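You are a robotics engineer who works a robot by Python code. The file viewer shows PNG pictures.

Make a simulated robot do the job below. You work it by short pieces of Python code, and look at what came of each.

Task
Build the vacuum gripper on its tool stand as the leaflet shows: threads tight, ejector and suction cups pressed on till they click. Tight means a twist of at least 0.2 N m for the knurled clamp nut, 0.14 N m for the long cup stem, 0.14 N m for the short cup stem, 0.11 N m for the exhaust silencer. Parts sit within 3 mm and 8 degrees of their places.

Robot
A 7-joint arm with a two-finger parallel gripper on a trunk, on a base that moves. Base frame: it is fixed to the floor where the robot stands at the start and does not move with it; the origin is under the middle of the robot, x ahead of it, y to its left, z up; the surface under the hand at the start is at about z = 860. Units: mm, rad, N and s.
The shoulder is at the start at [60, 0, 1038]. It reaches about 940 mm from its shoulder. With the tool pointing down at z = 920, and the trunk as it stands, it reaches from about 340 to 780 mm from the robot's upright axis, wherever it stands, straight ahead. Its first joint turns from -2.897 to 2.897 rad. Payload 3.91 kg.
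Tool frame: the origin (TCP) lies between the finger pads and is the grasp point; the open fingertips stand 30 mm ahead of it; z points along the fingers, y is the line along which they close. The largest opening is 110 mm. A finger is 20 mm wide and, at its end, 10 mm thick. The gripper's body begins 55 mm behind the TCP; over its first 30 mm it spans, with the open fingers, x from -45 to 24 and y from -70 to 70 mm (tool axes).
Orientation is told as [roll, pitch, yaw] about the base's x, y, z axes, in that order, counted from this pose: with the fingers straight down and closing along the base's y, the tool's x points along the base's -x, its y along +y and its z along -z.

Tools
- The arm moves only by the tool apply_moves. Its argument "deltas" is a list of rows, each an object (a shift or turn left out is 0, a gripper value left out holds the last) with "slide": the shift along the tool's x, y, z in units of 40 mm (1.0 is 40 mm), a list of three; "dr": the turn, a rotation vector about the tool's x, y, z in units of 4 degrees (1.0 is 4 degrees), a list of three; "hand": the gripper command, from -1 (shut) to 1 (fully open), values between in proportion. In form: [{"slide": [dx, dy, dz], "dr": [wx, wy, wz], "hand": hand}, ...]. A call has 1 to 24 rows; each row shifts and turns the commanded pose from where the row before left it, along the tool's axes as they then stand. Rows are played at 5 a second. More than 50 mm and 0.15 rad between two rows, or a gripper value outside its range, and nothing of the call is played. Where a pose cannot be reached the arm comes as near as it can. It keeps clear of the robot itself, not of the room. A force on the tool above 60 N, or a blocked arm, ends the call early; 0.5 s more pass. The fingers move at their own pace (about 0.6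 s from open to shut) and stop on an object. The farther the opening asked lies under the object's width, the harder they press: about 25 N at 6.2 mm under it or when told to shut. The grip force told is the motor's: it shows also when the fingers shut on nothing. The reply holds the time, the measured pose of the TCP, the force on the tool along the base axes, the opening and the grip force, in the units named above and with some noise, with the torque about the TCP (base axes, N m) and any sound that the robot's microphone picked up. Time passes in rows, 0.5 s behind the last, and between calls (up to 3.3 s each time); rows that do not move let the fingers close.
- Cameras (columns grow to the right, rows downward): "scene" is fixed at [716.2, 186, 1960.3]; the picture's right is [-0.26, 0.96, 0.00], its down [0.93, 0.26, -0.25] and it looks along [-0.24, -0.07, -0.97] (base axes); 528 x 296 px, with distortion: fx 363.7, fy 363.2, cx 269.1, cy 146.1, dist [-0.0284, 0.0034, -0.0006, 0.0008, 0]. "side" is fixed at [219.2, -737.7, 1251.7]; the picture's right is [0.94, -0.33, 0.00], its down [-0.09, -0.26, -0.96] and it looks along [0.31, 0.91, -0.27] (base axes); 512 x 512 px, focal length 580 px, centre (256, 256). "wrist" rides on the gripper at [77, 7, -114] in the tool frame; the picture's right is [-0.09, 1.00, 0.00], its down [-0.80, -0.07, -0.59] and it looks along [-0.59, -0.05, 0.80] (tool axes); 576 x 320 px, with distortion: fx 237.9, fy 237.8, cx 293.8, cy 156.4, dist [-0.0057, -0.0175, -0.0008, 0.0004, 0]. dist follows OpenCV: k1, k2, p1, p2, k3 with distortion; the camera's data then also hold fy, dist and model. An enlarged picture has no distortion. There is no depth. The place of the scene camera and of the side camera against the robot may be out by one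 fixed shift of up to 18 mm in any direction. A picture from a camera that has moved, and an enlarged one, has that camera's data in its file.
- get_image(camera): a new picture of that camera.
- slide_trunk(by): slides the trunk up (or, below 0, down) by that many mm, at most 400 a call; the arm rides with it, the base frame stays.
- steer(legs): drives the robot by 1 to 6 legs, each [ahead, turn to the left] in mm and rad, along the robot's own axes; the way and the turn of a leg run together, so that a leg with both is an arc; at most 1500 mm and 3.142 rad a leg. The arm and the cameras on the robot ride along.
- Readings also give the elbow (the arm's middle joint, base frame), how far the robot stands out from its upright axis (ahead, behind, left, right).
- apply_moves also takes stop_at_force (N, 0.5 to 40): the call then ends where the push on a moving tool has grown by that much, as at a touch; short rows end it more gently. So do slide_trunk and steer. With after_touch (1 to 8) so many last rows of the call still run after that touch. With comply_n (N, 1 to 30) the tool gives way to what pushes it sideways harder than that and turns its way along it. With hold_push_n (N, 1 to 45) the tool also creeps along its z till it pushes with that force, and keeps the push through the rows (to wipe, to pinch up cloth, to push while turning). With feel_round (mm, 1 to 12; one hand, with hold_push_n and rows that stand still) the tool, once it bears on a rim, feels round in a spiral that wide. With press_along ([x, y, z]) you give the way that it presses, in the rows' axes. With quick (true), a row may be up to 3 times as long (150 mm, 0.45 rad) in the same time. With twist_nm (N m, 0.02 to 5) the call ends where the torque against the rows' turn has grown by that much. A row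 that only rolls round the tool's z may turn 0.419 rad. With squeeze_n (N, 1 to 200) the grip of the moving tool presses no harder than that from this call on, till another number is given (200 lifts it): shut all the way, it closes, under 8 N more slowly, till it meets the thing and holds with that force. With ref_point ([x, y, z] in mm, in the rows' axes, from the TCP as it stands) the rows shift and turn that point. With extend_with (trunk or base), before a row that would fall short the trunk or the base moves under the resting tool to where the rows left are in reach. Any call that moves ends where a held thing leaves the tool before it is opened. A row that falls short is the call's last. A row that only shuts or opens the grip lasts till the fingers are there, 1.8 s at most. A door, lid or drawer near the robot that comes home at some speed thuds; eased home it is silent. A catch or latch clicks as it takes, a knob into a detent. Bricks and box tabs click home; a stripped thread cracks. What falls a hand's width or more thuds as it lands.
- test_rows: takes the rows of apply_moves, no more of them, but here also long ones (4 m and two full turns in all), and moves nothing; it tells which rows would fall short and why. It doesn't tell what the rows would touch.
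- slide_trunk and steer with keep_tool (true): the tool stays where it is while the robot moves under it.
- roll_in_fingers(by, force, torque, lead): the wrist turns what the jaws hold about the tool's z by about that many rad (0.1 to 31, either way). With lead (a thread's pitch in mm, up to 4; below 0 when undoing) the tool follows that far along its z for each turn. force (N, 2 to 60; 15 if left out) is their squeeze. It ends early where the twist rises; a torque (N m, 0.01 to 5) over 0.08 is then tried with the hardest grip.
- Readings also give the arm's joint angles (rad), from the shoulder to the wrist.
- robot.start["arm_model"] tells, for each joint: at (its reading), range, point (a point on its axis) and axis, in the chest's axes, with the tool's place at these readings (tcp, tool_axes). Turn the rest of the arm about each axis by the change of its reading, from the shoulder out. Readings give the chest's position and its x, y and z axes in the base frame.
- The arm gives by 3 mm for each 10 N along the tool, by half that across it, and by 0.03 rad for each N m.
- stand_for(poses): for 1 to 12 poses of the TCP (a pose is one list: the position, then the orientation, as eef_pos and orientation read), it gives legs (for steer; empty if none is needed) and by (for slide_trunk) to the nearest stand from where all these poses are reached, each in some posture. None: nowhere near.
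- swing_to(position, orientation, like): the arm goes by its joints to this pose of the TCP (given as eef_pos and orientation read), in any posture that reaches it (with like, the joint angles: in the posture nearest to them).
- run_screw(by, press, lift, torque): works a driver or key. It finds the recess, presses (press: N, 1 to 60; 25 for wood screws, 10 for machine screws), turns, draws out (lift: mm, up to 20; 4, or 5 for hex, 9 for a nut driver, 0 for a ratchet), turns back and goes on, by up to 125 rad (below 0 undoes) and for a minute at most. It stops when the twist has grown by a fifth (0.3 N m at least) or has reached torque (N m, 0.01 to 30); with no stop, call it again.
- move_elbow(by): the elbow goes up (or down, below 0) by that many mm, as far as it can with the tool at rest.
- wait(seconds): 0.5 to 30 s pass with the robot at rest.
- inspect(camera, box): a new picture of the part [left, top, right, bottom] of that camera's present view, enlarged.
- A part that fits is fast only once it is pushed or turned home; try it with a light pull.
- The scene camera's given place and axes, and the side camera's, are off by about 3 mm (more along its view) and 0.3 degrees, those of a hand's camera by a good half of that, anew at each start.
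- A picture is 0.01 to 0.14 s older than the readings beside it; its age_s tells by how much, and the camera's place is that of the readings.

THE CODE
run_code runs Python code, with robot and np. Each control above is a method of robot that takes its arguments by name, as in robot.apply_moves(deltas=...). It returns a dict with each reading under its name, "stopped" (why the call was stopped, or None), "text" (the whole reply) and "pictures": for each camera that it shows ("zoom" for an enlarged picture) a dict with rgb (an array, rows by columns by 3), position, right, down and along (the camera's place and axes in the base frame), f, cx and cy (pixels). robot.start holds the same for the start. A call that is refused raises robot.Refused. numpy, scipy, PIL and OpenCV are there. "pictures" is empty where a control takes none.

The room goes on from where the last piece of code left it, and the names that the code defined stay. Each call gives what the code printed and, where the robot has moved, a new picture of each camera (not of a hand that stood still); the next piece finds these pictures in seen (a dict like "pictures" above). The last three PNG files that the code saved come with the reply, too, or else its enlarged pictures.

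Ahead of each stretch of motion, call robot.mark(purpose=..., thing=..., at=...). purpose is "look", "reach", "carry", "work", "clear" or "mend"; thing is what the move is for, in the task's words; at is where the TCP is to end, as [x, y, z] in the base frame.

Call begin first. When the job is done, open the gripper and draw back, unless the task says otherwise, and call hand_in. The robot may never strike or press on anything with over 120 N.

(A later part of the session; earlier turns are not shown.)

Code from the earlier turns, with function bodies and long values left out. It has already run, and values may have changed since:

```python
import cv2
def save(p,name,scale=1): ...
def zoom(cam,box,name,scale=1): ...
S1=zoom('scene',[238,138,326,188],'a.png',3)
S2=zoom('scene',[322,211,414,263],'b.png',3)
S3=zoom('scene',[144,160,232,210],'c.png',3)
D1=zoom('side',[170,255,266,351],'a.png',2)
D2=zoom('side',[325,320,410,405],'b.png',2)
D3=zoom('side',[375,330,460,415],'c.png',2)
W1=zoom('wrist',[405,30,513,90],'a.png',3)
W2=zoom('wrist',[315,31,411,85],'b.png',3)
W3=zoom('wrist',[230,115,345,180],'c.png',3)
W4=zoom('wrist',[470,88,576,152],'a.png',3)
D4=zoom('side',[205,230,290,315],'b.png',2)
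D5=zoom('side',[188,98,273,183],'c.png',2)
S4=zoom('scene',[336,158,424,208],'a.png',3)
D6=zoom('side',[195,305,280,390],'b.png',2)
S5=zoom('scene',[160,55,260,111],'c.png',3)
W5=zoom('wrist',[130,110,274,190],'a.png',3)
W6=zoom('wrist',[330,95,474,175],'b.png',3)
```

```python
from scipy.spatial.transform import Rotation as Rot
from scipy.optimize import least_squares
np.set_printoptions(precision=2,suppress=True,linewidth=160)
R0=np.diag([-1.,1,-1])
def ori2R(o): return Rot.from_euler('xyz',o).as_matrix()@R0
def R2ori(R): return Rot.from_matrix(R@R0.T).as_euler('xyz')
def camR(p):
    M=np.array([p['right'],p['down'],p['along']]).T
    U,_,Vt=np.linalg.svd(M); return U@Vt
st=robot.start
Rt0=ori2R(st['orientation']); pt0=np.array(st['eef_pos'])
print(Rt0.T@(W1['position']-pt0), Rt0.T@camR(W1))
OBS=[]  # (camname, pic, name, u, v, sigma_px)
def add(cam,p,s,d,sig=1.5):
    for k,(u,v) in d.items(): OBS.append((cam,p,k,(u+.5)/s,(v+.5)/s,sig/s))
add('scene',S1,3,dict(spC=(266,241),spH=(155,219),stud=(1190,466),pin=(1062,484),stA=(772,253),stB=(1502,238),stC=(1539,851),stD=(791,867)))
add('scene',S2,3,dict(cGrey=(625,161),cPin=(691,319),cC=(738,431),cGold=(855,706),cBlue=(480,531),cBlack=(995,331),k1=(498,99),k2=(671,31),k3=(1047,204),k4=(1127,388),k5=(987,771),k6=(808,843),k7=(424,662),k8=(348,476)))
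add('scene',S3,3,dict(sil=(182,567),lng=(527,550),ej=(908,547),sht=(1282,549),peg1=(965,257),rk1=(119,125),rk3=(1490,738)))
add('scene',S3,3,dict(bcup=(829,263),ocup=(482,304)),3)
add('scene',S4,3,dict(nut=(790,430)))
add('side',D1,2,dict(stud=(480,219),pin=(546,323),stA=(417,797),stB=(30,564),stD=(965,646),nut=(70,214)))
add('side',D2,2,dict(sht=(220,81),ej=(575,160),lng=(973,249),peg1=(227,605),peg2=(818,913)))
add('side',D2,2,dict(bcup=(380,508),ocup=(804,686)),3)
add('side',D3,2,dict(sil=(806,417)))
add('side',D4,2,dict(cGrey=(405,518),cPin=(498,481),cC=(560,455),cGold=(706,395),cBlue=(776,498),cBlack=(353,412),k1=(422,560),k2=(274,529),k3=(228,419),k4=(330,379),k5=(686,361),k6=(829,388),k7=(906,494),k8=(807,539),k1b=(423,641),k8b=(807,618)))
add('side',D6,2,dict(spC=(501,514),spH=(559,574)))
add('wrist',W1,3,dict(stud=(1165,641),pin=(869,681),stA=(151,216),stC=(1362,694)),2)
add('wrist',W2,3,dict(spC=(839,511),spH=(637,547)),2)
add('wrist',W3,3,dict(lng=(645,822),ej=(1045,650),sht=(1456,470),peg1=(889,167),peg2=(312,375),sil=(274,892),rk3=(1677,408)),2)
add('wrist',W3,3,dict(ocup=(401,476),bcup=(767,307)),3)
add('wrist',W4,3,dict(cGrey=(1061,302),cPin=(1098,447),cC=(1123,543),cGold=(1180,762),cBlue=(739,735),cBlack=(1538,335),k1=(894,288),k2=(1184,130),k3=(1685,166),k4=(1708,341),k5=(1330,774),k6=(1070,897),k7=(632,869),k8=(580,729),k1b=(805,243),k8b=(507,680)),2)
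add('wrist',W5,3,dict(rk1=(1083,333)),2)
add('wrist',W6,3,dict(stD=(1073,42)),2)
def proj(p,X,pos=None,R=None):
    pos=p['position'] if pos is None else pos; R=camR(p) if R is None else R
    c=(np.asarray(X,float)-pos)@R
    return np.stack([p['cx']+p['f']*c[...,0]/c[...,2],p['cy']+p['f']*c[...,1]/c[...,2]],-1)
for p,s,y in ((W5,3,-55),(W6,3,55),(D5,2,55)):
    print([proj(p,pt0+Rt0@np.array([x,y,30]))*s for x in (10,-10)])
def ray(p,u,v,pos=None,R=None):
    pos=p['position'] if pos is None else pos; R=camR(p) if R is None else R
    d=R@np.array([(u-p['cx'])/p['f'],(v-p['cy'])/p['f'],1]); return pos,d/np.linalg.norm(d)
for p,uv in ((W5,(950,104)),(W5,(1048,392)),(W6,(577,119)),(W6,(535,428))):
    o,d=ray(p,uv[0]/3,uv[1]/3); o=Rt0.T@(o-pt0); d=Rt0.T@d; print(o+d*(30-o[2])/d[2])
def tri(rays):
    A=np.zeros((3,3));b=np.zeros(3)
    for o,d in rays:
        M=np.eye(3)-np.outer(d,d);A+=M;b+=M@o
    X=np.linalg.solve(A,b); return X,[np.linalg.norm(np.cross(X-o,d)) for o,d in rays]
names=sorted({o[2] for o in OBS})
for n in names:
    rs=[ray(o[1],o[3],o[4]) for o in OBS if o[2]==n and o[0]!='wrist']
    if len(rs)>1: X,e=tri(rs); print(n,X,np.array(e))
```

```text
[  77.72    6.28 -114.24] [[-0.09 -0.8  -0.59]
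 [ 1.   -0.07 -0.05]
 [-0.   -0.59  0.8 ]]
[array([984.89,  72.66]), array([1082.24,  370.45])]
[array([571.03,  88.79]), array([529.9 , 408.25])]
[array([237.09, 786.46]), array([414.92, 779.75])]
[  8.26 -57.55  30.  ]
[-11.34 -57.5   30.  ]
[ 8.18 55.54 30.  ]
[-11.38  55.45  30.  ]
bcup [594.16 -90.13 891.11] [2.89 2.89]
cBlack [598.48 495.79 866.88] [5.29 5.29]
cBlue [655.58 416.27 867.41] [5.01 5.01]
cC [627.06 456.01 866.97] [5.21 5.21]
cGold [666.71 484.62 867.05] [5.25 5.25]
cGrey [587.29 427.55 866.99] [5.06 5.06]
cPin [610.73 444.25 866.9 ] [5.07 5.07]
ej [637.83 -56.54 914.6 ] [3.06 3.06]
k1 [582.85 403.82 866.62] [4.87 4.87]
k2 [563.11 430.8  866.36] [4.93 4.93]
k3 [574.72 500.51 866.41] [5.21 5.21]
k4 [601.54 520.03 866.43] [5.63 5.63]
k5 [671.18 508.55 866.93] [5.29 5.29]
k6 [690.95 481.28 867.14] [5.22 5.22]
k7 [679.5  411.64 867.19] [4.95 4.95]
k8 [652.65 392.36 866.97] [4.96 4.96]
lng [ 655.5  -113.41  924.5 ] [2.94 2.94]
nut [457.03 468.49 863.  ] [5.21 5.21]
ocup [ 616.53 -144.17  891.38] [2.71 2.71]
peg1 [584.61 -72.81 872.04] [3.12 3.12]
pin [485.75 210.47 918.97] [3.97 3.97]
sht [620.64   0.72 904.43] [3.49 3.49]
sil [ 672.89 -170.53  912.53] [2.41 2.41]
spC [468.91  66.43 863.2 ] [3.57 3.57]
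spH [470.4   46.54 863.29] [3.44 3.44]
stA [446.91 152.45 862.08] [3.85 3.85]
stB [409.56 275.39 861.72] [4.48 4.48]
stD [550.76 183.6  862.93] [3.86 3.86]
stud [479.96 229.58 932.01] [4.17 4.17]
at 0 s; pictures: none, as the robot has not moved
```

```python
POSES={0:(pt0,Rt0,110.0)}
for p in (W1,W2,W3,W4,W5,W6,D5,S5): p['pose']=0
add('wrist',W5,3,{'F+-':(950,104),'F--':(1048,392)},3)
add('wrist',W6,3,{'F++':(577,119),'F-+':(535,428)},3)
add('side',D5,2,{'F++':(275,852),'F-+':(449,845)},3)
LEVEL=[['cGrey','cPin','cC','cGold','cBlue','cBlack'],['k1','k2','k3','k4','k5','k6','k7','k8'],['stA','stB','stC','stD'],['spC','spH'],['rk1','rk3'],['peg1','peg2'],['k1b','k8b']]
VERT=[('k1','k1b'),('k8','k8b')]
PRIOR=[]   # (name, axis, value, sigma)
TPRIOR=[]
PTS={}
def campose(cam,p,C):
    R=camR(p); pos=np.array(p['position'],float)
    if cam=='wrist':
        pt,Rt,_=POSES[p['pose']]
        e=C['pose'].get(p['pose'],np.zeros(6))
        pl=Rt.T@(pos-pt)+C['wrist'][:3]; Rl=Rot.from_rotvec(C['wrist'][3:]).as_matrix()@Rt.T@R
        Rt2=Rot.from_rotvec(e[3:]).as_matrix()@Rt
        return pt+e[:3]+Rt2@pl, Rt2@Rl
    return pos+C['shift']+C[cam][:3], Rot.from_rotvec(C[cam][3:]).as_matrix()@R
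def solve(verbose=True):
    global CAL,PTS
    cnt={}
    for o in OBS: cnt.setdefault(o[2],[]).append(o)
    names=[n for n in cnt if n[0]!='F' and len(cnt[n])>1]
    pk=sorted({o[1]['pose'] for o in OBS if 'pose' in o[1] and (o[0]=='wrist' or o[2][0] in 'FT')})
    X0=[]
    for n in names:
        if n in PTS: X0.append(PTS[n]); continue
        rs=[]
        for o in cnt[n]:
            a,d=ray(o[1],o[3],o[4])
            if n[0]=='T':
                pt,Rt,_=POSES[o[1]['pose']]; a=Rt.T@(a-pt); d=Rt.T@d
            rs.append((a,d))
        X0.append(tri(rs)[0])
    nb=24+6*len(pk)
    def unpack(x):
        C=dict(shift=x[:3],scene=x[3:9]*[1,1,1,1e-3,1e-3,1e-3],side=x[9:15]*[1,1,1,1e-3,1e-3,1e-3],wrist=x[15:21]*[1,1,1,1e-3,1e-3,1e-3],fin=x[21:24],
               pose={k:x[24+6*i:30+6*i]*[1,1,1,1e-3,1e-3,1e-3] for i,k in enumerate(pk)})
        return C,{n:x[nb+3*i:nb+3*i+3] for i,n in enumerate(names)}
    use=[o for o in OBS if o[2] in names or o[2][0]=='F']
    groups={}
    for o in use: groups.setdefault(id(o[1]),[]).append(o)
    order=[o for g in groups.values() for o in g]
    def res(x):
        C,P=unpack(x); r=[]
        for g in groups.values():
            cam,p=g[0][:2]; pos,R=campose(cam,p,C); Xs=[]
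            for o in g:
                n=o[2]
                if n[0] in 'FT':
                    pt,Rt,op=POSES[p['pose']]; e=C['pose'][p['pose']]
                    if n[0]=='F': l=np.array([(1 if n[1]=='+' else -1)*(10+C['fin'][0]),(1 if n[2]=='+' else -1)*(op/2+C['fin'][1]),30+C['fin'][2]])
                    else: l=P[n]
                    Xs.append(pt+e[:3]+Rot.from_rotvec(e[3:]).as_matrix()@Rt@l)
                else: Xs.append(P[n])
            uv=proj(p,np.array(Xs),pos,R)
            r.append(((uv-np.array([o[3:5] for o in g]))/np.array([[o[5]] for o in g])).ravel())
        r+= [x[:3]/9,x[3:6]/[2.5,2.5,5],x[6:9]/4.5,x[9:12]/[2.5,5,2.5],x[12:15]/4.5,x[15:18]/1.7,x[18:21]/2.7,(x[21:24]-[0,1,0])/[.4,.8,.4]]
        for i in range(len(pk)): r.append(x[24+6*i:30+6*i]/[.25,.25,.25,1,1,1])
        for L in LEVEL:
            z=np.array([P[n][2] for n in L if n in P]); r.append((z-z.mean())/.05)
        for a,b in VERT: r.append((P[a]-P[b])[:2]/.3)
        for n,ax,v,s in PRIOR: r.append(np.atleast_1d((P[n]@np.asarray(ax,float)-v)/s))
        return np.concatenate(r)
    x0=np.concatenate([np.zeros(nb),np.ravel(X0)])
    s=least_squares(res,x0,method='lm')
    CAL,PTS=unpack(s.x)
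    cov=np.linalg.inv(s.jac.T@s.jac); sd=np.sqrt(np.diag(cov))
    print('cost',s.cost,len(s.fun)-len(x0)); print(s.x[:24]); print(s.x[24:nb].reshape(-1,6)[-4:])
    for i,o in enumerate(order):
        if np.abs(s.fun[2*i:2*i+2]).max()>2.2: print('bad',o[0],o[2],s.fun[2*i:2*i+2])
    for i,n in enumerate(names):
        if verbose is True or (verbose and n in verbose): print(n,PTS[n],sd[nb+3*i:nb+3*i+3])
import time; t=time.time(); solve(); print(time.time()-t)
```

```text
cost 20.849440163591943 131
[-7.12 -1.43  7.81 -1.34  0.27  2.29  0.86  4.17  5.77  0.79 -1.51  0.03  0.71  2.2  -1.87  0.68  1.    0.99  0.21  1.94  0.35 -0.25  1.06 -0.04]
[[ 0.01  0.   -0.01  0.06  0.25 -0.36]]
spC [459.57  63.18 872.33] [0.55 0.68 1.32]
spH [461.16  43.33 872.33] [0.54 0.62 1.32]
stud [470.51 226.73 941.2 ] [0.62 1.19 1.1 ]
pin [476.43 207.49 928.15] [0.62 1.13 1.15]
stA [437.43 149.36 871.65] [0.57 0.95 1.35]
stB [399.98 272.2  871.66] [0.7  1.44 1.35]
stC [503.58 304.08 871.67] [0.79 1.56 1.35]
stD [541.28 180.87 871.66] [0.78 1.1  1.35]
cGrey [577.38 425.03 875.88] [1.04 2.07 1.43]
cPin [600.82 441.82 875.87] [1.12 2.15 1.43]
cC [617.14 453.65 875.87] [1.17 2.2  1.43]
cGold [656.77 482.37 875.87] [1.31 2.35 1.43]
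cBlue [645.79 414.08 875.88] [1.22 2.05 1.43]
cBlack [588.45 493.28 875.88] [1.13 2.37 1.43]
k1 [573.06 401.23 875.63] [1.01 1.97 1.43]
k2 [553.14 428.25 875.63] [0.99 2.07 1.43]
k3 [564.58 497.99 875.63] [1.08 2.38 1.43]
k4 [591.53 517.47 875.63] [1.17 2.48 1.43]
k5 [661.2  506.38 875.63] [1.35 2.45 1.43]
k6 [681.08 479.24 875.63] [1.38 2.34 1.43]
k7 [669.72 409.51 875.63] [1.29 2.04 1.43]
k8 [642.89 390.18 875.62] [1.2  1.94 1.43]
sil [ 664.14 -173.61  919.95] [1.13 0.7  1.19]
lng [ 646.59 -116.27  931.92] [1.04 0.58 1.13]
ej [628.88 -59.31 922.26] [0.97 0.53 1.16]
sht [611.42  -1.99 912.22] [0.91 0.57 1.19]
peg1 [575.45 -75.8  880.21] [0.82 0.52 1.31]
rk1 [ 592.78 -226.29  874.15] [0.95 0.86 1.41]
rk3 [629.25  34.82 874.15] [1.01 0.69 1.41]
bcup [585.1  -93.11 899.06] [0.88 0.57 1.28]
ocup [ 607.58 -147.27  899.23] [0.97 0.65 1.29]
nut [447.14 465.37 873.06] [0.91 2.22 1.46]
peg2 [ 601.72 -161.54  880.22] [0.95 0.65 1.31]
k1b [573.09 401.15 860.44] [1.02 1.98 1.47]
k8b [643.02 390.26 860.45] [1.21 1.96 1.47]
0.5686838626861572
at 0 s; pictures: none, as the robot has not moved
```

```python
def cray(cam,p,u,v,s):
    pos,R=campose(cam,p,CAL); return ray(p,(u+.5)/s,(v+.5)/s,pos,R)
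def cproj(cam,p,X,s):
    pos,R=campose(cam,p,CAL); return proj(p,X,pos,R)*s-.5
def atz(cam,p,u,v,s,z):
    o,d=cray(cam,p,u,v,s); return o+d*(z-o[2])/d[2]
def onaxis(cam,p,u,v,s,xy,front=0):
    o,d=cray(cam,p,u,v,s); h=np.asarray(xy)[:2]-o[:2]; L=np.linalg.norm(h); h/=L
    X=o+d*(L-front)/(d[:2]@h); return np.array([ (X[:2]-np.asarray(xy)[:2])@np.array([h[1],-h[0]]), X[2]])
def prof(name,p,pts):
    print(name,[tuple(onaxis('side',p,u,v,2,PTS[name]).round(1).tolist()) for u,v in pts])
prof('stud',D1,[(459,275),(505,275),(462,420),(508,420),(301,428),(669,420),(302,474),(669,466)])
prof('pin',D1,[(528,340),(565,340),(531,453),(566,453)])
prof('nut',D1,[(4,215),(137,213),(6,275),(138,273)])
prof('spC',D6,[(280,520),(723,518),(283,604),(722,600),(467,514),(536,514)])
prof('spH',D6,[(532,574),(586,574)])
prof('sht',D2,[(188,98),(251,102),(188,140),(250,143),(149,139),(290,148),(149,163),(289,171),(173,258),(257,263),(114,262),(313,274),(112,345),(310,358)])
prof('lng',D3,[(335,148),(408,153),(333,190),(405,196),(287,190),(448,202),(286,214),(447,226),(299,480),(395,487),(234,482),(459,500),(454,590)])
prof('ej',D2,[(522,157),(630,164),(511,190),(637,198),(511,240),(635,248),(453,258),(688,272),(673,520)])
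prof('sil',D3,[(693,424),(917,444),(665,770),(883,792)])
prof('bcup',D2,[(240,497),(521,518),(244,570),(507,590),(244,582),(507,602),(288,692),(453,704),(290,630),(455,645),(337,552),(415,556)])
prof('ocup',D3,[(90,555),(315,577),(94,632),(299,652),(94,645),(298,665),(104,680),(283,700),(100,755),(277,775),(125,615),(280,628)])
prof('peg1',D2,[(196,648),(255,652)])
prof('peg2',D2,[(783,958),(851,963)])
ang=lambda a,b: np.degrees(np.arctan2(*(PTS[b]-PTS[a])[1::-1]))
dist=lambda a,b: np.linalg.norm((PTS[b]-PTS[a])[:2])
for a,b in [('stud','pin'),('stB','stA'),('stC','stD'),('stA','stD'),('spC','spH'),('cC','cPin'),('cGold','cGrey'),('cBlack','cBlue'),('cC','cGrey'),('cC','cBlue'),('k1','k2'),('k1','k6'),('k3','k8'),('k7','k8'),('sht','sil'),('bcup','peg1'),('ocup','peg2')]: print(a,b,round(ang(a,b),2),round(dist(a,b),2))
print((PTS['stA']+PTS['stB']+PTS['stC']+PTS['stD'])/4)
for n,(u1,u2,v) in dict(cC=(711,766,431),cPin=(671,712,319),cGrey=(598,652,161),cBlue=(446,514,531)).items(): print(n,np.linalg.norm(atz('scene',S2,u1,v,3,876)-atz('scene',S2,u2,v,3,876)))
# leaflet corners
sc=st['pictures']['scene']; sd=st['pictures']['side']
def und(p,u,v):
    K=np.array([[p['f'],0,p['cx']],[0,p['fy'],p['cy']],[0,0,1]]); q=cv2.undistortPoints(np.array([[[u,v]]],float),K,np.array(p['dist']))[0,0]; return q[0]*p['f']+p['cx'],q[1]*p['f']+p['cy']
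print('leaf bottom L',tri([cray('scene',sc,*und(sc,285,212),1),cray('side',sd,292,309,1)]))
print('leaf top L',tri([cray('scene',sc,*und(sc,292,273),1),cray('side',sd,354,165,1)]))
print('leaf bottom R',atz('scene',sc,*und(sc,144,216),1,865))
```

```text
stud [(-3.6, 931.4), (4.2, 931.1), (-3.7, 905.3), (4.1, 905.1), (-31.1, 904.7), (31.6, 904.3), (-31.2, 896.3), (31.5, 895.9)]
pin [(-3.0, 925.2), (3.2, 925.0), (-2.9, 905.1), (3.0, 905.0)]
nut [(-13.5, 873.5), (13.6, 872.7), (-13.7, 860.5), (13.3, 859.6)]
spC [(-28.9, 872.0), (29.0, 871.2), (-28.7, 860.0), (28.9, 859.5), (-4.5, 872.4), (4.5, 872.2)]
spH [(-3.5, 872.4), (3.4, 872.3)]
sht [(-4.0, 909.7), (4.0, 909.7), (-3.8, 904.0), (4.1, 904.1), (-8.7, 903.8), (9.1, 903.7), (-8.6, 900.5), (9.1, 900.5), (-5.1, 887.5), (5.6, 887.5), (-12.6, 886.4), (12.8, 886.5), (-12.4, 874.8), (12.9, 874.8)]
lng [(-3.8, 929.1), (4.2, 929.5), (-3.7, 924.0), (4.3, 924.2), (-8.7, 923.3), (9.0, 924.0), (-8.7, 920.4), (9.1, 921.0), (-5.1, 887.4), (5.6, 887.9), (-12.4, 886.2), (12.8, 887.3), (13.0, 875.9)]
ej [(-6.3, 922.1), (6.5, 922.3), (-7.3, 917.7), (7.6, 918.0), (-7.0, 911.2), (7.7, 911.5), (-13.8, 908.2), (14.1, 908.9), (14.1, 876.1)]
sil [(-11.4, 917.3), (11.5, 918.6), (-11.1, 875.7), (11.5, 877.2)]
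bcup [(-15.9, 899.1), (16.0, 899.2), (-15.1, 889.9), (14.9, 890.1), (-15.0, 888.4), (14.9, 888.6), (-9.4, 874.8), (9.4, 875.1), (-9.5, 882.7), (9.3, 882.6), (-4.6, 893.1), (4.3, 893.4)]
ocup [(-12.0, 898.9), (12.0, 899.4), (-11.0, 889.7), (10.8, 890.2), (-10.9, 888.2), (10.8, 888.6), (-9.6, 884.1), (9.5, 884.2), (-9.5, 874.9), (9.5, 875.0), (-7.8, 892.2), (8.7, 892.8)]
peg1 [(-3.5, 874.3), (3.4, 874.3)]
peg2 [(-3.4, 874.4), (3.8, 874.8)]
stud pin -72.88 20.14
stB stA -73.05 128.43
stC stD -72.98 128.84
stA stD 16.88 108.53
spC spH -85.42 19.91
cC cPin -144.08 20.15
cGold cGrey -144.16 97.93
cBlack cBlue -54.1 97.78
cC cGrey -144.25 48.99
cC cBlue -54.09 48.86
k1 k2 126.4 33.57
k1 k6 35.84 133.24
k3 k8 -54.0 133.25
k7 k8 -144.23 33.06
sht sil -72.93 179.53
bcup peg1 119.14 19.82
ocup peg2 -112.31 15.43
[470.57 226.63 871.66]
cC 9.5592323450029
cPin 7.158224142000496
cGrey 9.488484492166192
cBlue 11.769145332874853
leaf bottom L (array([613.94, 210.39, 863.65]), [np.float64(2.246790642025117), np.float64(2.246790642025052)])
leaf top L (array([ 759.45,  254.68, 1123.77]), [np.float64(0.084091452342337), np.float64(0.08409145234220458)])
leaf bottom R [ 738.83 -192.99  865.  ]
at 0 s; pictures: none, as the robot has not moved
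```

```python
LAST=dict(st); CMD=[pt0.copy(),Rt0.copy()]
def Ry(yaw_deg,roll=0,pitch=0): return ori2R([roll,pitch,np.radians(yaw_deg)])
def hcmd(op): return float(np.clip(op/55-1,-1,1))
def rounded(P,rad):
    P=[np.asarray(p,float) for p in P]; out=[P[0]]
    for i in range(1,len(P)-1):
        a,b,c=P[i-1],P[i],P[i+1]; r=rad[i-1] if np.ndim(rad) else rad
        la,lc=np.linalg.norm(a-b),np.linalg.norm(c-b)
        ra=min(r,la*(0.999 if i==1 else .5)); rc=min(r,lc*(0.999 if i==len(P)-2 else .5))
        s=b+(a-b)/la*ra; e=b+(c-b)/lc*rc
        for t in np.linspace(0,1,15): out.append((1-t)**2*s+2*t*(1-t)*b+t*t*e)
    out.append(P[-1]); return np.array(out)
def plan(way,R1=None,op=None,rad=40,vmax=40,acc=13,rot=(0,1),opat=0.0,start=None,wmax=0.13):
    p0,Ra=(CMD if start is None else start); R1=Ra if R1 is None else R1
    C=rounded([p0]+list(way),rad); s=np.r_[0,np.cumsum(np.linalg.norm(np.diff(C,axis=0),axis=1))]; L=max(s[-1],1e-6)
    w=Rot.from_matrix(Ra.T@R1).as_rotvec()
    for n in range(1,80):
        k=np.arange(n)+.5; v=np.minimum(np.minimum(k,n-k)*acc,vmax)
        if v.sum()<L: continue
        f=np.cumsum(v)/v.sum(); g=np.clip((f-rot[0])/(rot[1]-rot[0]),0,1)
        if np.abs(np.diff(np.r_[0,g])).max()*np.linalg.norm(w)<=wmax: break
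    rows=[];p=p0.copy();R=Ra.copy()
    for fi,gi in zip(f,g):
        q=np.array([np.interp(fi*L,s,C[:,j]) for j in range(3)]); Rn=Ra@Rot.from_rotvec(w*gi).as_matrix()
        row=dict(slide=(R.T@(q-p)/40).tolist(),dr=(np.degrees(Rot.from_matrix(R.T@Rn).as_rotvec())/4).tolist())
        if op is not None and fi>=opat: row['hand']=hcmd(op)
        rows.append(row);p,R=q,Rn
    return rows
def show(r):
    print('t',r['t'],'pos',r['eef_pos'],'ori(deg)',np.degrees(r['orientation']),'F',r['wrist_force'],'M',r['moment'],'open',r['opening'],'grip',r['gripper_force'],'q',r['joint angles'],'stopped',r['stopped'])
    known=('t:','eef_pos','orientation','wrist_force','moment','opening','gripper_force','joint angles','elbow','trunk travel','robot x','stands out','chest ')
    for l in r['text'].splitlines():
        if not l.startswith(known): print('   >',l)
def sync():
    CMD[0]=np.array(LAST['eef_pos'],float); CMD[1]=ori2R(LAST['orientation'])
def play(rows,**kw):
    global LAST
    assert len(rows)<=24,len(rows)
    r=robot.apply_moves(deltas=rows,**kw); LAST=r
    for row in rows:
        CMD[0]=CMD[0]+CMD[1]@np.array(row.get('slide',[0,0,0]))*40
        CMD[1]=CMD[1]@Rot.from_rotvec(np.radians(np.array(row.get('dr',[0,0,0]))*4.)).as_matrix()
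    show(r); print('   cmd',CMD[0],np.degrees(R2ori(CMD[1])))
    if r['stopped'] or any(k in kw for k in ('hold_push_n','comply_n')): sync()
    return r
for P in ([460,63,892,0,0,-.26],[617,454,892,0,0,-.16],[617,454,990,0,0,-.16],[470,227,990,0,0,1.08],[447,465,892,0,0,0],[664,-174,920,0,0,0.3]):
    print(robot.stand_for(poses=[P])['text'])
sp=PTS['spC']
rows=plan([[sp[0],sp[1],1010],[sp[0],sp[1],925]],Ry(-15),op=76,rad=70,rot=(0,.8),opat=.2)
print(len(rows),robot.test_rows(deltas=rows)['text'])
robot.mark(purpose='reach',thing='black spacer disc',at=[sp[0],sp[1],892.5])
r=play(rows)
```

```text
legs: []
by: 0.0
legs: [[0.0, 1.107], [167.7, 0.0], [0.0, -1.107]]
by: 100.0
legs: [[0.0, 0.464], [167.7, 0.0], [0.0, -0.464]]
by: 100.0
legs: []
by: 0.0
legs: [[75.0, 0.0]]
by: 0.0
legs: [[75.0, 0.0]]
by: 0.0
11 every row is in reach
t 2.7 pos [459.6, 63.5, 925.5] ori(deg) [  0.11  -0.23 -15.24] F [-0.4, 0.0, 0.1] M [0.03, -0.04, -0.02] open 75.7 grip 0.0 q [0.087, 0.342, 0.281, 2.155, -0.154, 0.656, 0.565] stopped None
   > joints allow a turn about the tool's z of: [3.665, -4.363]
   cmd [459.57  63.18 925.  ] [  0.   0. -15.]
at 3 s; pictures: scene, wrist, side
```

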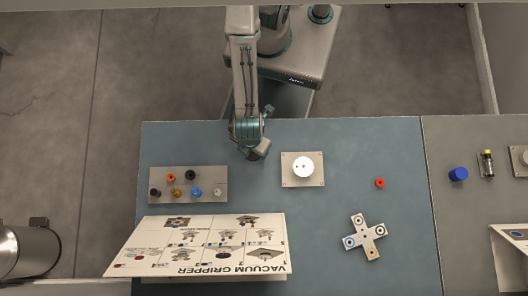

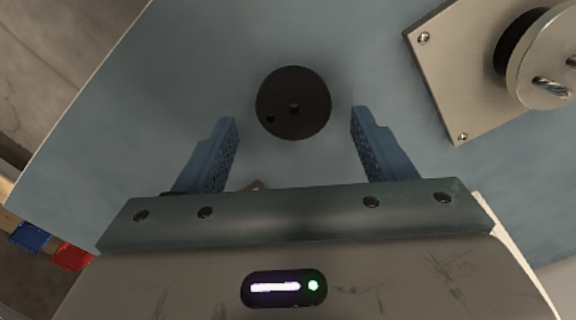

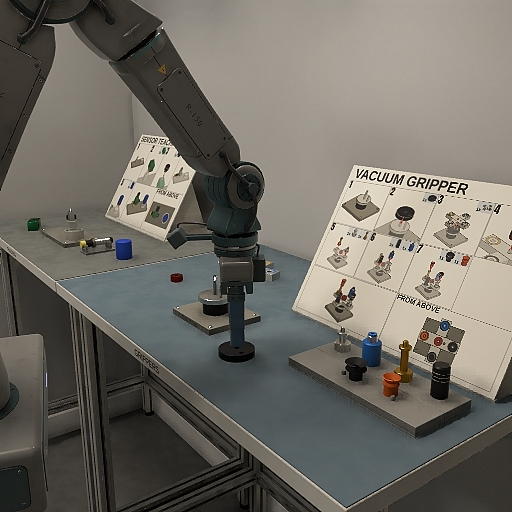

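```python
def zoomp(cam,box,name,scale):
    r=robot.inspect(camera=cam,box=box); p=r['pictures']['zoom']; p['pose']=max(POSES)
    if name: save(p,name,scale)
    return p
def newpose():
    k=max(POSES)+1; POSES[k]=(np.array(LAST['eef_pos'],float),ori2R(LAST['orientation']),LAST['opening']); return k
newpose()
r=robot.get_image(camera='wrist'); print(r['text']); print(r.keys())
W7=zoomp('wrist',[204,55,384,155],'a.png',3)
W8=zoomp('wrist',[396,25,576,150],'b.png',3)
D7=zoomp('side',[195,285,280,370],'c.png',2)
pt,Rt,_=POSES[1]
print(W7['position'],W8['position'],Rt.T@(W7['position']-pt))
for n in ('spC','spH'): print(n,cproj('wrist',W7,PTS[n],3))
for n in ('stud','pin','stA','stD'): print(n,cproj('wrist',W8,PTS[n],3))
for x in (10,-10): print(cproj('side',D7,pt+Rt@[x,-38-8,30],2))
```

```text
taken
dict_keys(['stopped', 'text', 'taken', 'pictures'])
[ 385.7   90.  1039.6] [ 385.7   90.  1039.6] [  77.81    6.37 -114.4 ]
spC [852.51 523.41]
spH [631.38 617.56]
stud [2098.27  462.62]
pin [1456.12  574.79]
stA [225.42 155.15]
stD [561.02 944.65]
[432.4  742.09]
[594.12 736.44]
at 3 s; pictures: a.png, b.png, c.png
```

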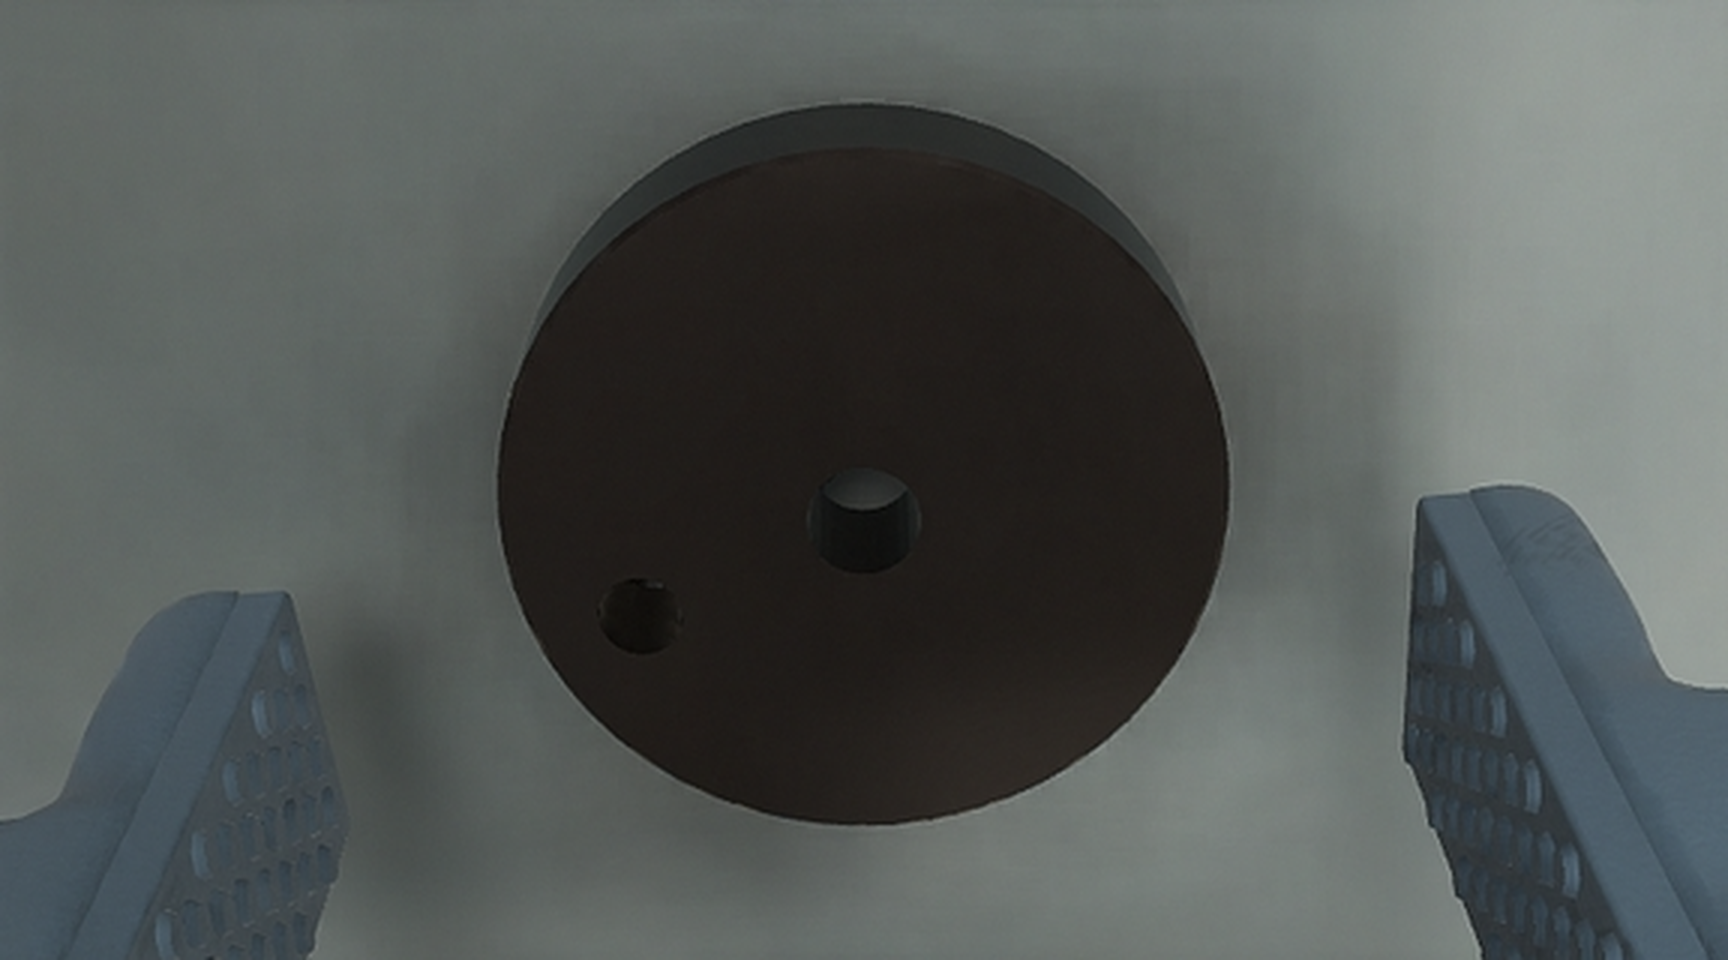

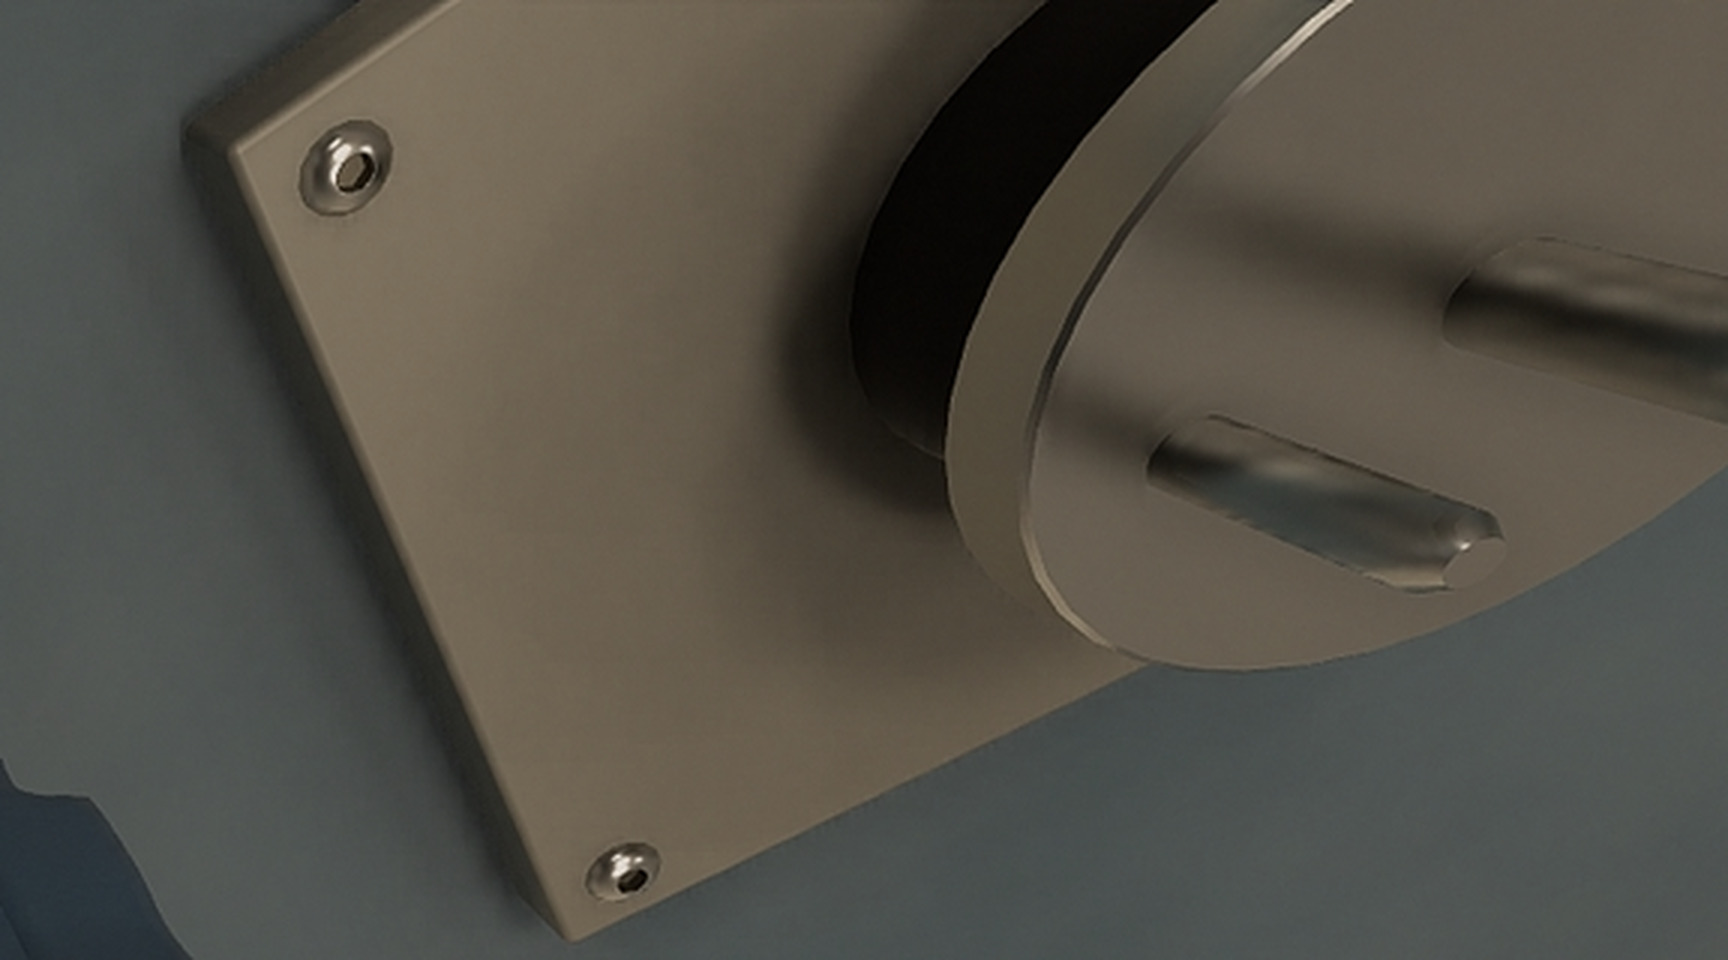

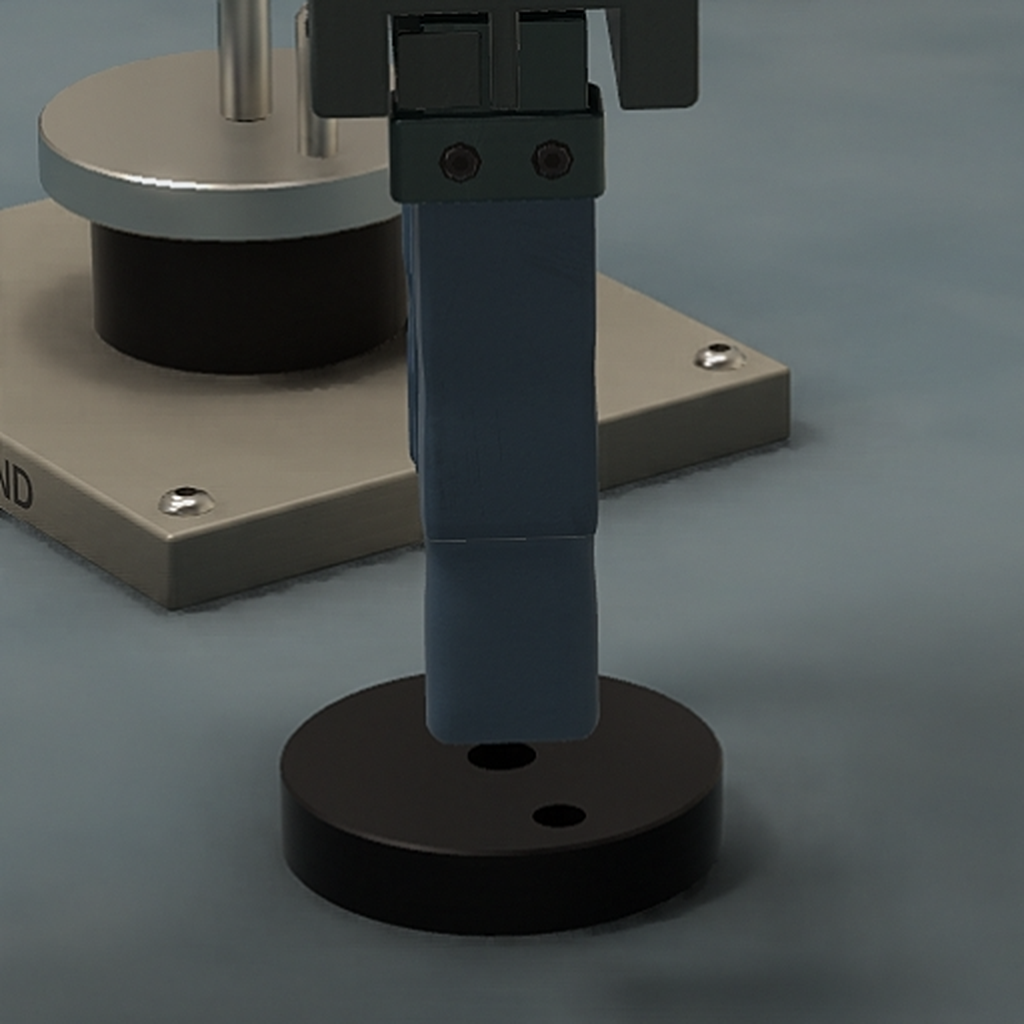

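```python
add('wrist',W7,3,dict(spC=(864,520),spH=(640,616)),2)
add('wrist',W7,3,{'F+-':(289,591),'F--':(349,830),'F++':(1418,498),'F-+':(1403,755)},3)
add('wrist',W8,3,dict(stA=(234,152),stD=(572,941),pin=(1475,562)),3)
solve(['spC','spH','stud','pin','cC','nut','k1b','sht','lng','ej','sil'])
rows=plan([[470,227,1000],[617,454,1000],[617,454,892]],Ry(-9),rad=70)
print(len(rows),robot.test_rows(deltas=rows)['text'])
print(LAST['text'])
```

```text
cost 33.325152366559536 149
[-6.98 -1.94  7.67 -1.61  0.3   3.8   2.28  4.01  6.61  1.07 -1.81 -0.36  1.7   2.38 -0.9   0.85  0.8   0.98 -0.86  2.18  0.13 -0.15  1.12 -0.04]
[[-0.01  0.19  0.08  0.23 -0.1   0.46]
 [ 0.02 -0.19 -0.09  0.08  0.3  -0.79]]
bad wrist F-+ [-0.57 -2.56]
spC [459.43  63.93 872.13] [0.32 0.26 0.61]
spH [461.03  43.96 872.14] [0.32 0.26 0.61]
stud [470.19 227.56 941.21] [0.4  0.44 0.64]
pin [476.08 208.4  928.04] [0.39 0.43 0.61]
cC [616.82 455.06 876.  ] [0.71 0.81 0.77]
sil [ 664.42 -173.03  919.54] [0.61 0.46 0.65]
lng [ 646.79 -115.67  931.58] [0.55 0.41 0.62]
ej [629.01 -58.65 921.97] [0.5  0.37 0.62]
sht [611.49  -1.27 911.97] [0.46 0.36 0.63]
nut [446.58 466.65 873.23] [0.66 0.83 0.83]
k1b [572.75 402.42 860.51] [0.64 0.73 0.78]
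17 every row is in reach
t: 2.7
eef_pos: [459.6, 63.5, 925.5]
orientation: [0.002, -0.004, -0.266]
wrist_force: [-0.4, 0.0, 0.1]
moment: [0.03, -0.04, -0.02]
opening: 75.7
gripper_force: 0.0
joint angles: [0.087, 0.342, 0.281, 2.155, -0.154, 0.656, 0.565]
elbow: [223.6, -4.7, 1381.6]
joints allow a turn about the tool's z of: [3.665, -4.363]
trunk travel left (down, up): [-483.0, 127.0]
robot x, y, heading: [1.2, -0.9, -0.003]
stands out: [514.0, 250.0, 258.0, 258.0]
chest position: [0.8, 0.8, 1037.8]
chest axes: [[1.0, 0.0, -0.0001], [0.0, 1.0, 0.0], [0.0001, 0.0, 1.0]]
at 3 s; pictures: scene, wrist, side
```

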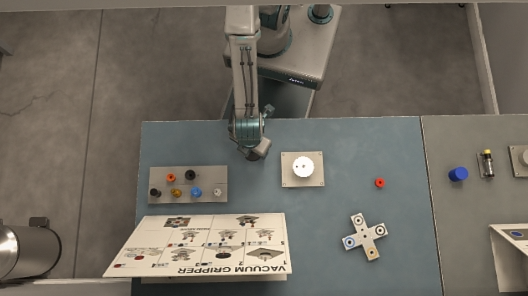

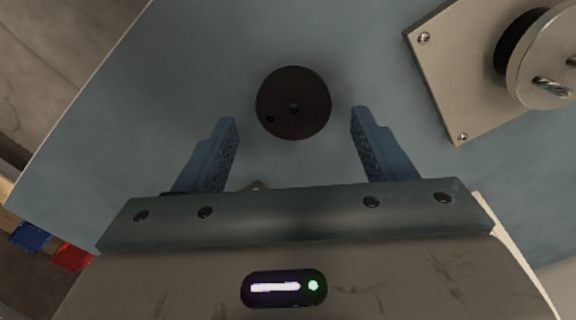

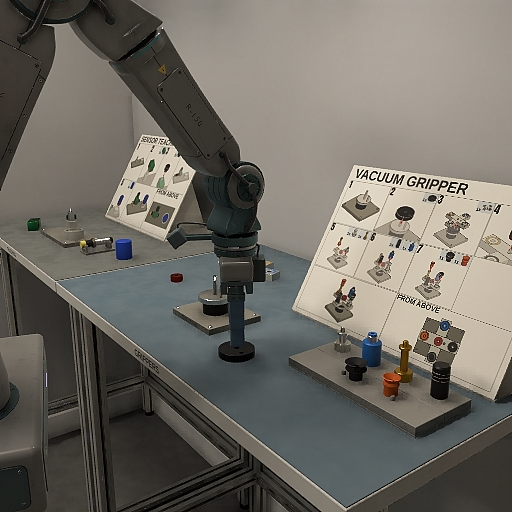

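```python
rows=plan([[459.4,63.7,892.3]],vmax=15,acc=8)+[dict(hand=-1)]
r=play(rows)
newpose()
W9=zoomp('wrist',[204,70,384,170],'a.png',3)
D8=zoomp('side',[195,295,280,380],'c.png',2)
pt,Rt,_=POSES[max(POSES)]
for n in ('spC','spH'): print(n,cproj('wrist',W9,PTS[n],3))
```

```text
t 5.0 pos [459.7, 63.7, 893.1] ori(deg) [  0.11  -0.23 -15.24] F [0.2, 0.6, 1.0] M [-0.01, 0.0, -0.02] open 57.1 grip 25.1 q [0.059, 0.414, 0.253, 2.173, -0.19, 0.569, 0.599] stopped None
   > joints allow a turn about the tool's z of: [3.665, -4.363]
   cmd [459.4  63.7 892.3] [  0.   0. -15.]
spC [855.84 592.99]
spH [596.24 697.29]
at 5 s; pictures: scene, wrist, side, a.png, c.png
```

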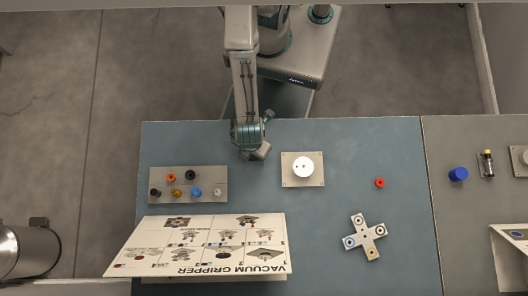

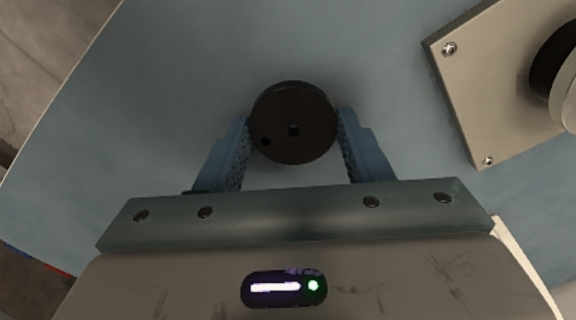

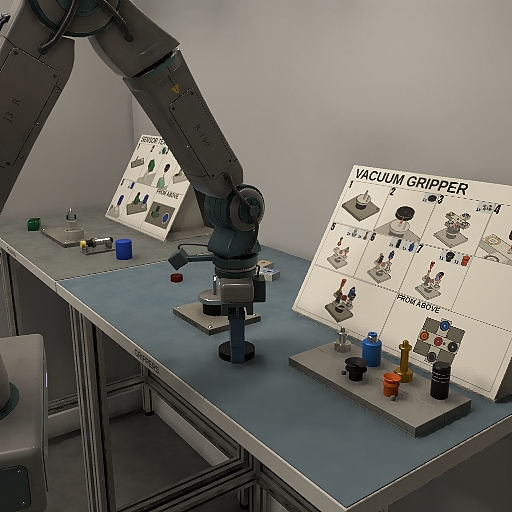

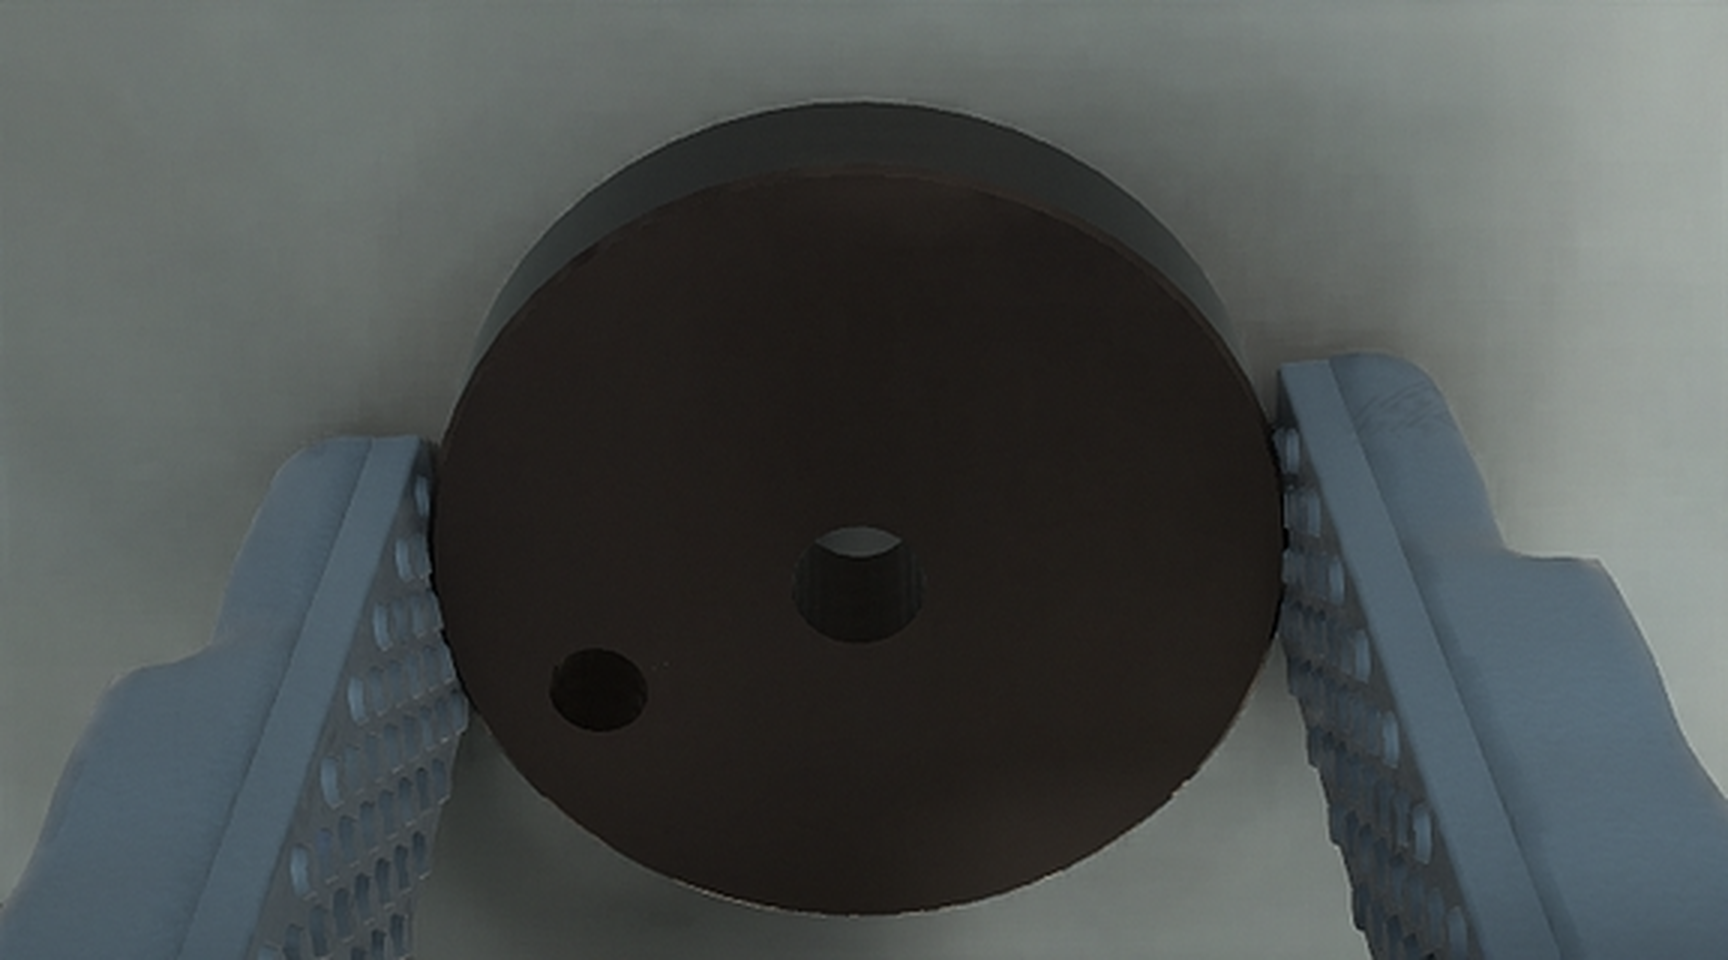

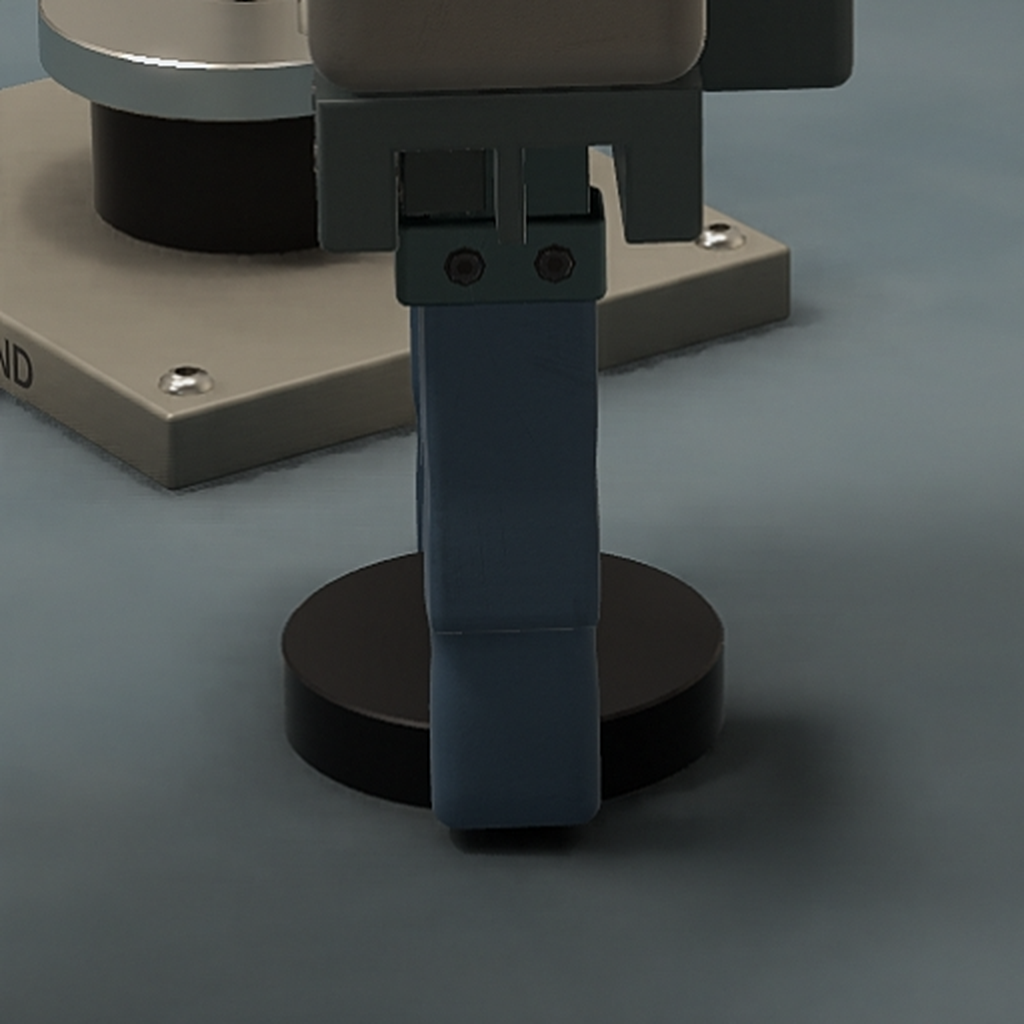

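```python
add('wrist',W9,3,dict(spC=(859,582),spH=(599,687)),3)
solve(['spC','spH','stud','pin','k1b'])
a=atz('wrist',W9,859,584,3,PTS['spC'][2]); b=atz('wrist',W9,599,689,3,PTS['spC'][2]); print(a,b,np.degrees(np.arctan2(*(b-a)[1::-1])))
sd_=PTS['stud']
robot.mark(purpose='carry',thing='black spacer disc',at=[sd_[0],sd_[1],938])
rows=plan([[459.4,63.7,995],[sd_[0],sd_[1],997],[sd_[0],sd_[1],977.5]],Ry(-2.6),rad=[70,25],rot=(.1,.85))
r=play(rows)
newpose()
W10=zoomp('wrist',[204,50,384,160],'a.png',3)
D9=zoomp('side',[173,235,258,320],'c.png',2)
S6=zoomp('scene',[258,138,346,188],'b.png',3)
```

```text
cost 35.158132161231244 153
[-6.88 -2.06  7.82 -1.44  0.42  4.28  2.57  4.22  6.77  0.9  -2.3  -0.47  1.82  2.75 -0.72  0.83  0.77  0.86 -0.99  2.63 -0.04 -0.15  1.16 -0.03]
[[-0.06  0.2   0.08  0.27 -0.1   0.49]
 [-0.14 -0.04 -0.24  0.12  0.45 -0.76]
 [ 0.21 -0.15  0.16 -0.07 -0.07  0.03]]
bad wrist F-+ [-0.54 -2.56]
spC [459.27  64.1  871.82] [0.29 0.21 0.58]
spH [460.88  44.11 871.83] [0.29 0.22 0.58]
stud [470.05 227.85 941.01] [0.39 0.39 0.63]
pin [475.95 208.69 927.85] [0.37 0.37 0.6 ]
k1b [572.64 402.93 860.2 ] [0.62 0.65 0.76]
[459.31  64.12 871.82] [460.95  44.09 871.82] -85.33458955478946
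t 6.5 pos [462.0, 132.8, 996.7] ori(deg) [-0.29 -0.11 -6.88] F [0.7, -0.2, 0.4] M [0.0, -0.01, -0.03] open 0.0 grip 14.5 q [-0.009, 0.267, 0.358, 2.014, -0.127, 0.883, 0.557] stopped stopped in row 6: the held thing left the tool; the commanded pose is now the measured one
   > joints allow a turn about the tool's z of: [2.618, -4.538]
   > stopped in row 6: the held thing left the tool; the commanded pose is now the measured one
   cmd [470.05 227.85 977.5 ] [ 0.   0.  -2.6]
at 6 s; pictures: scene, wrist, side, a.png, c.png, b.png
```

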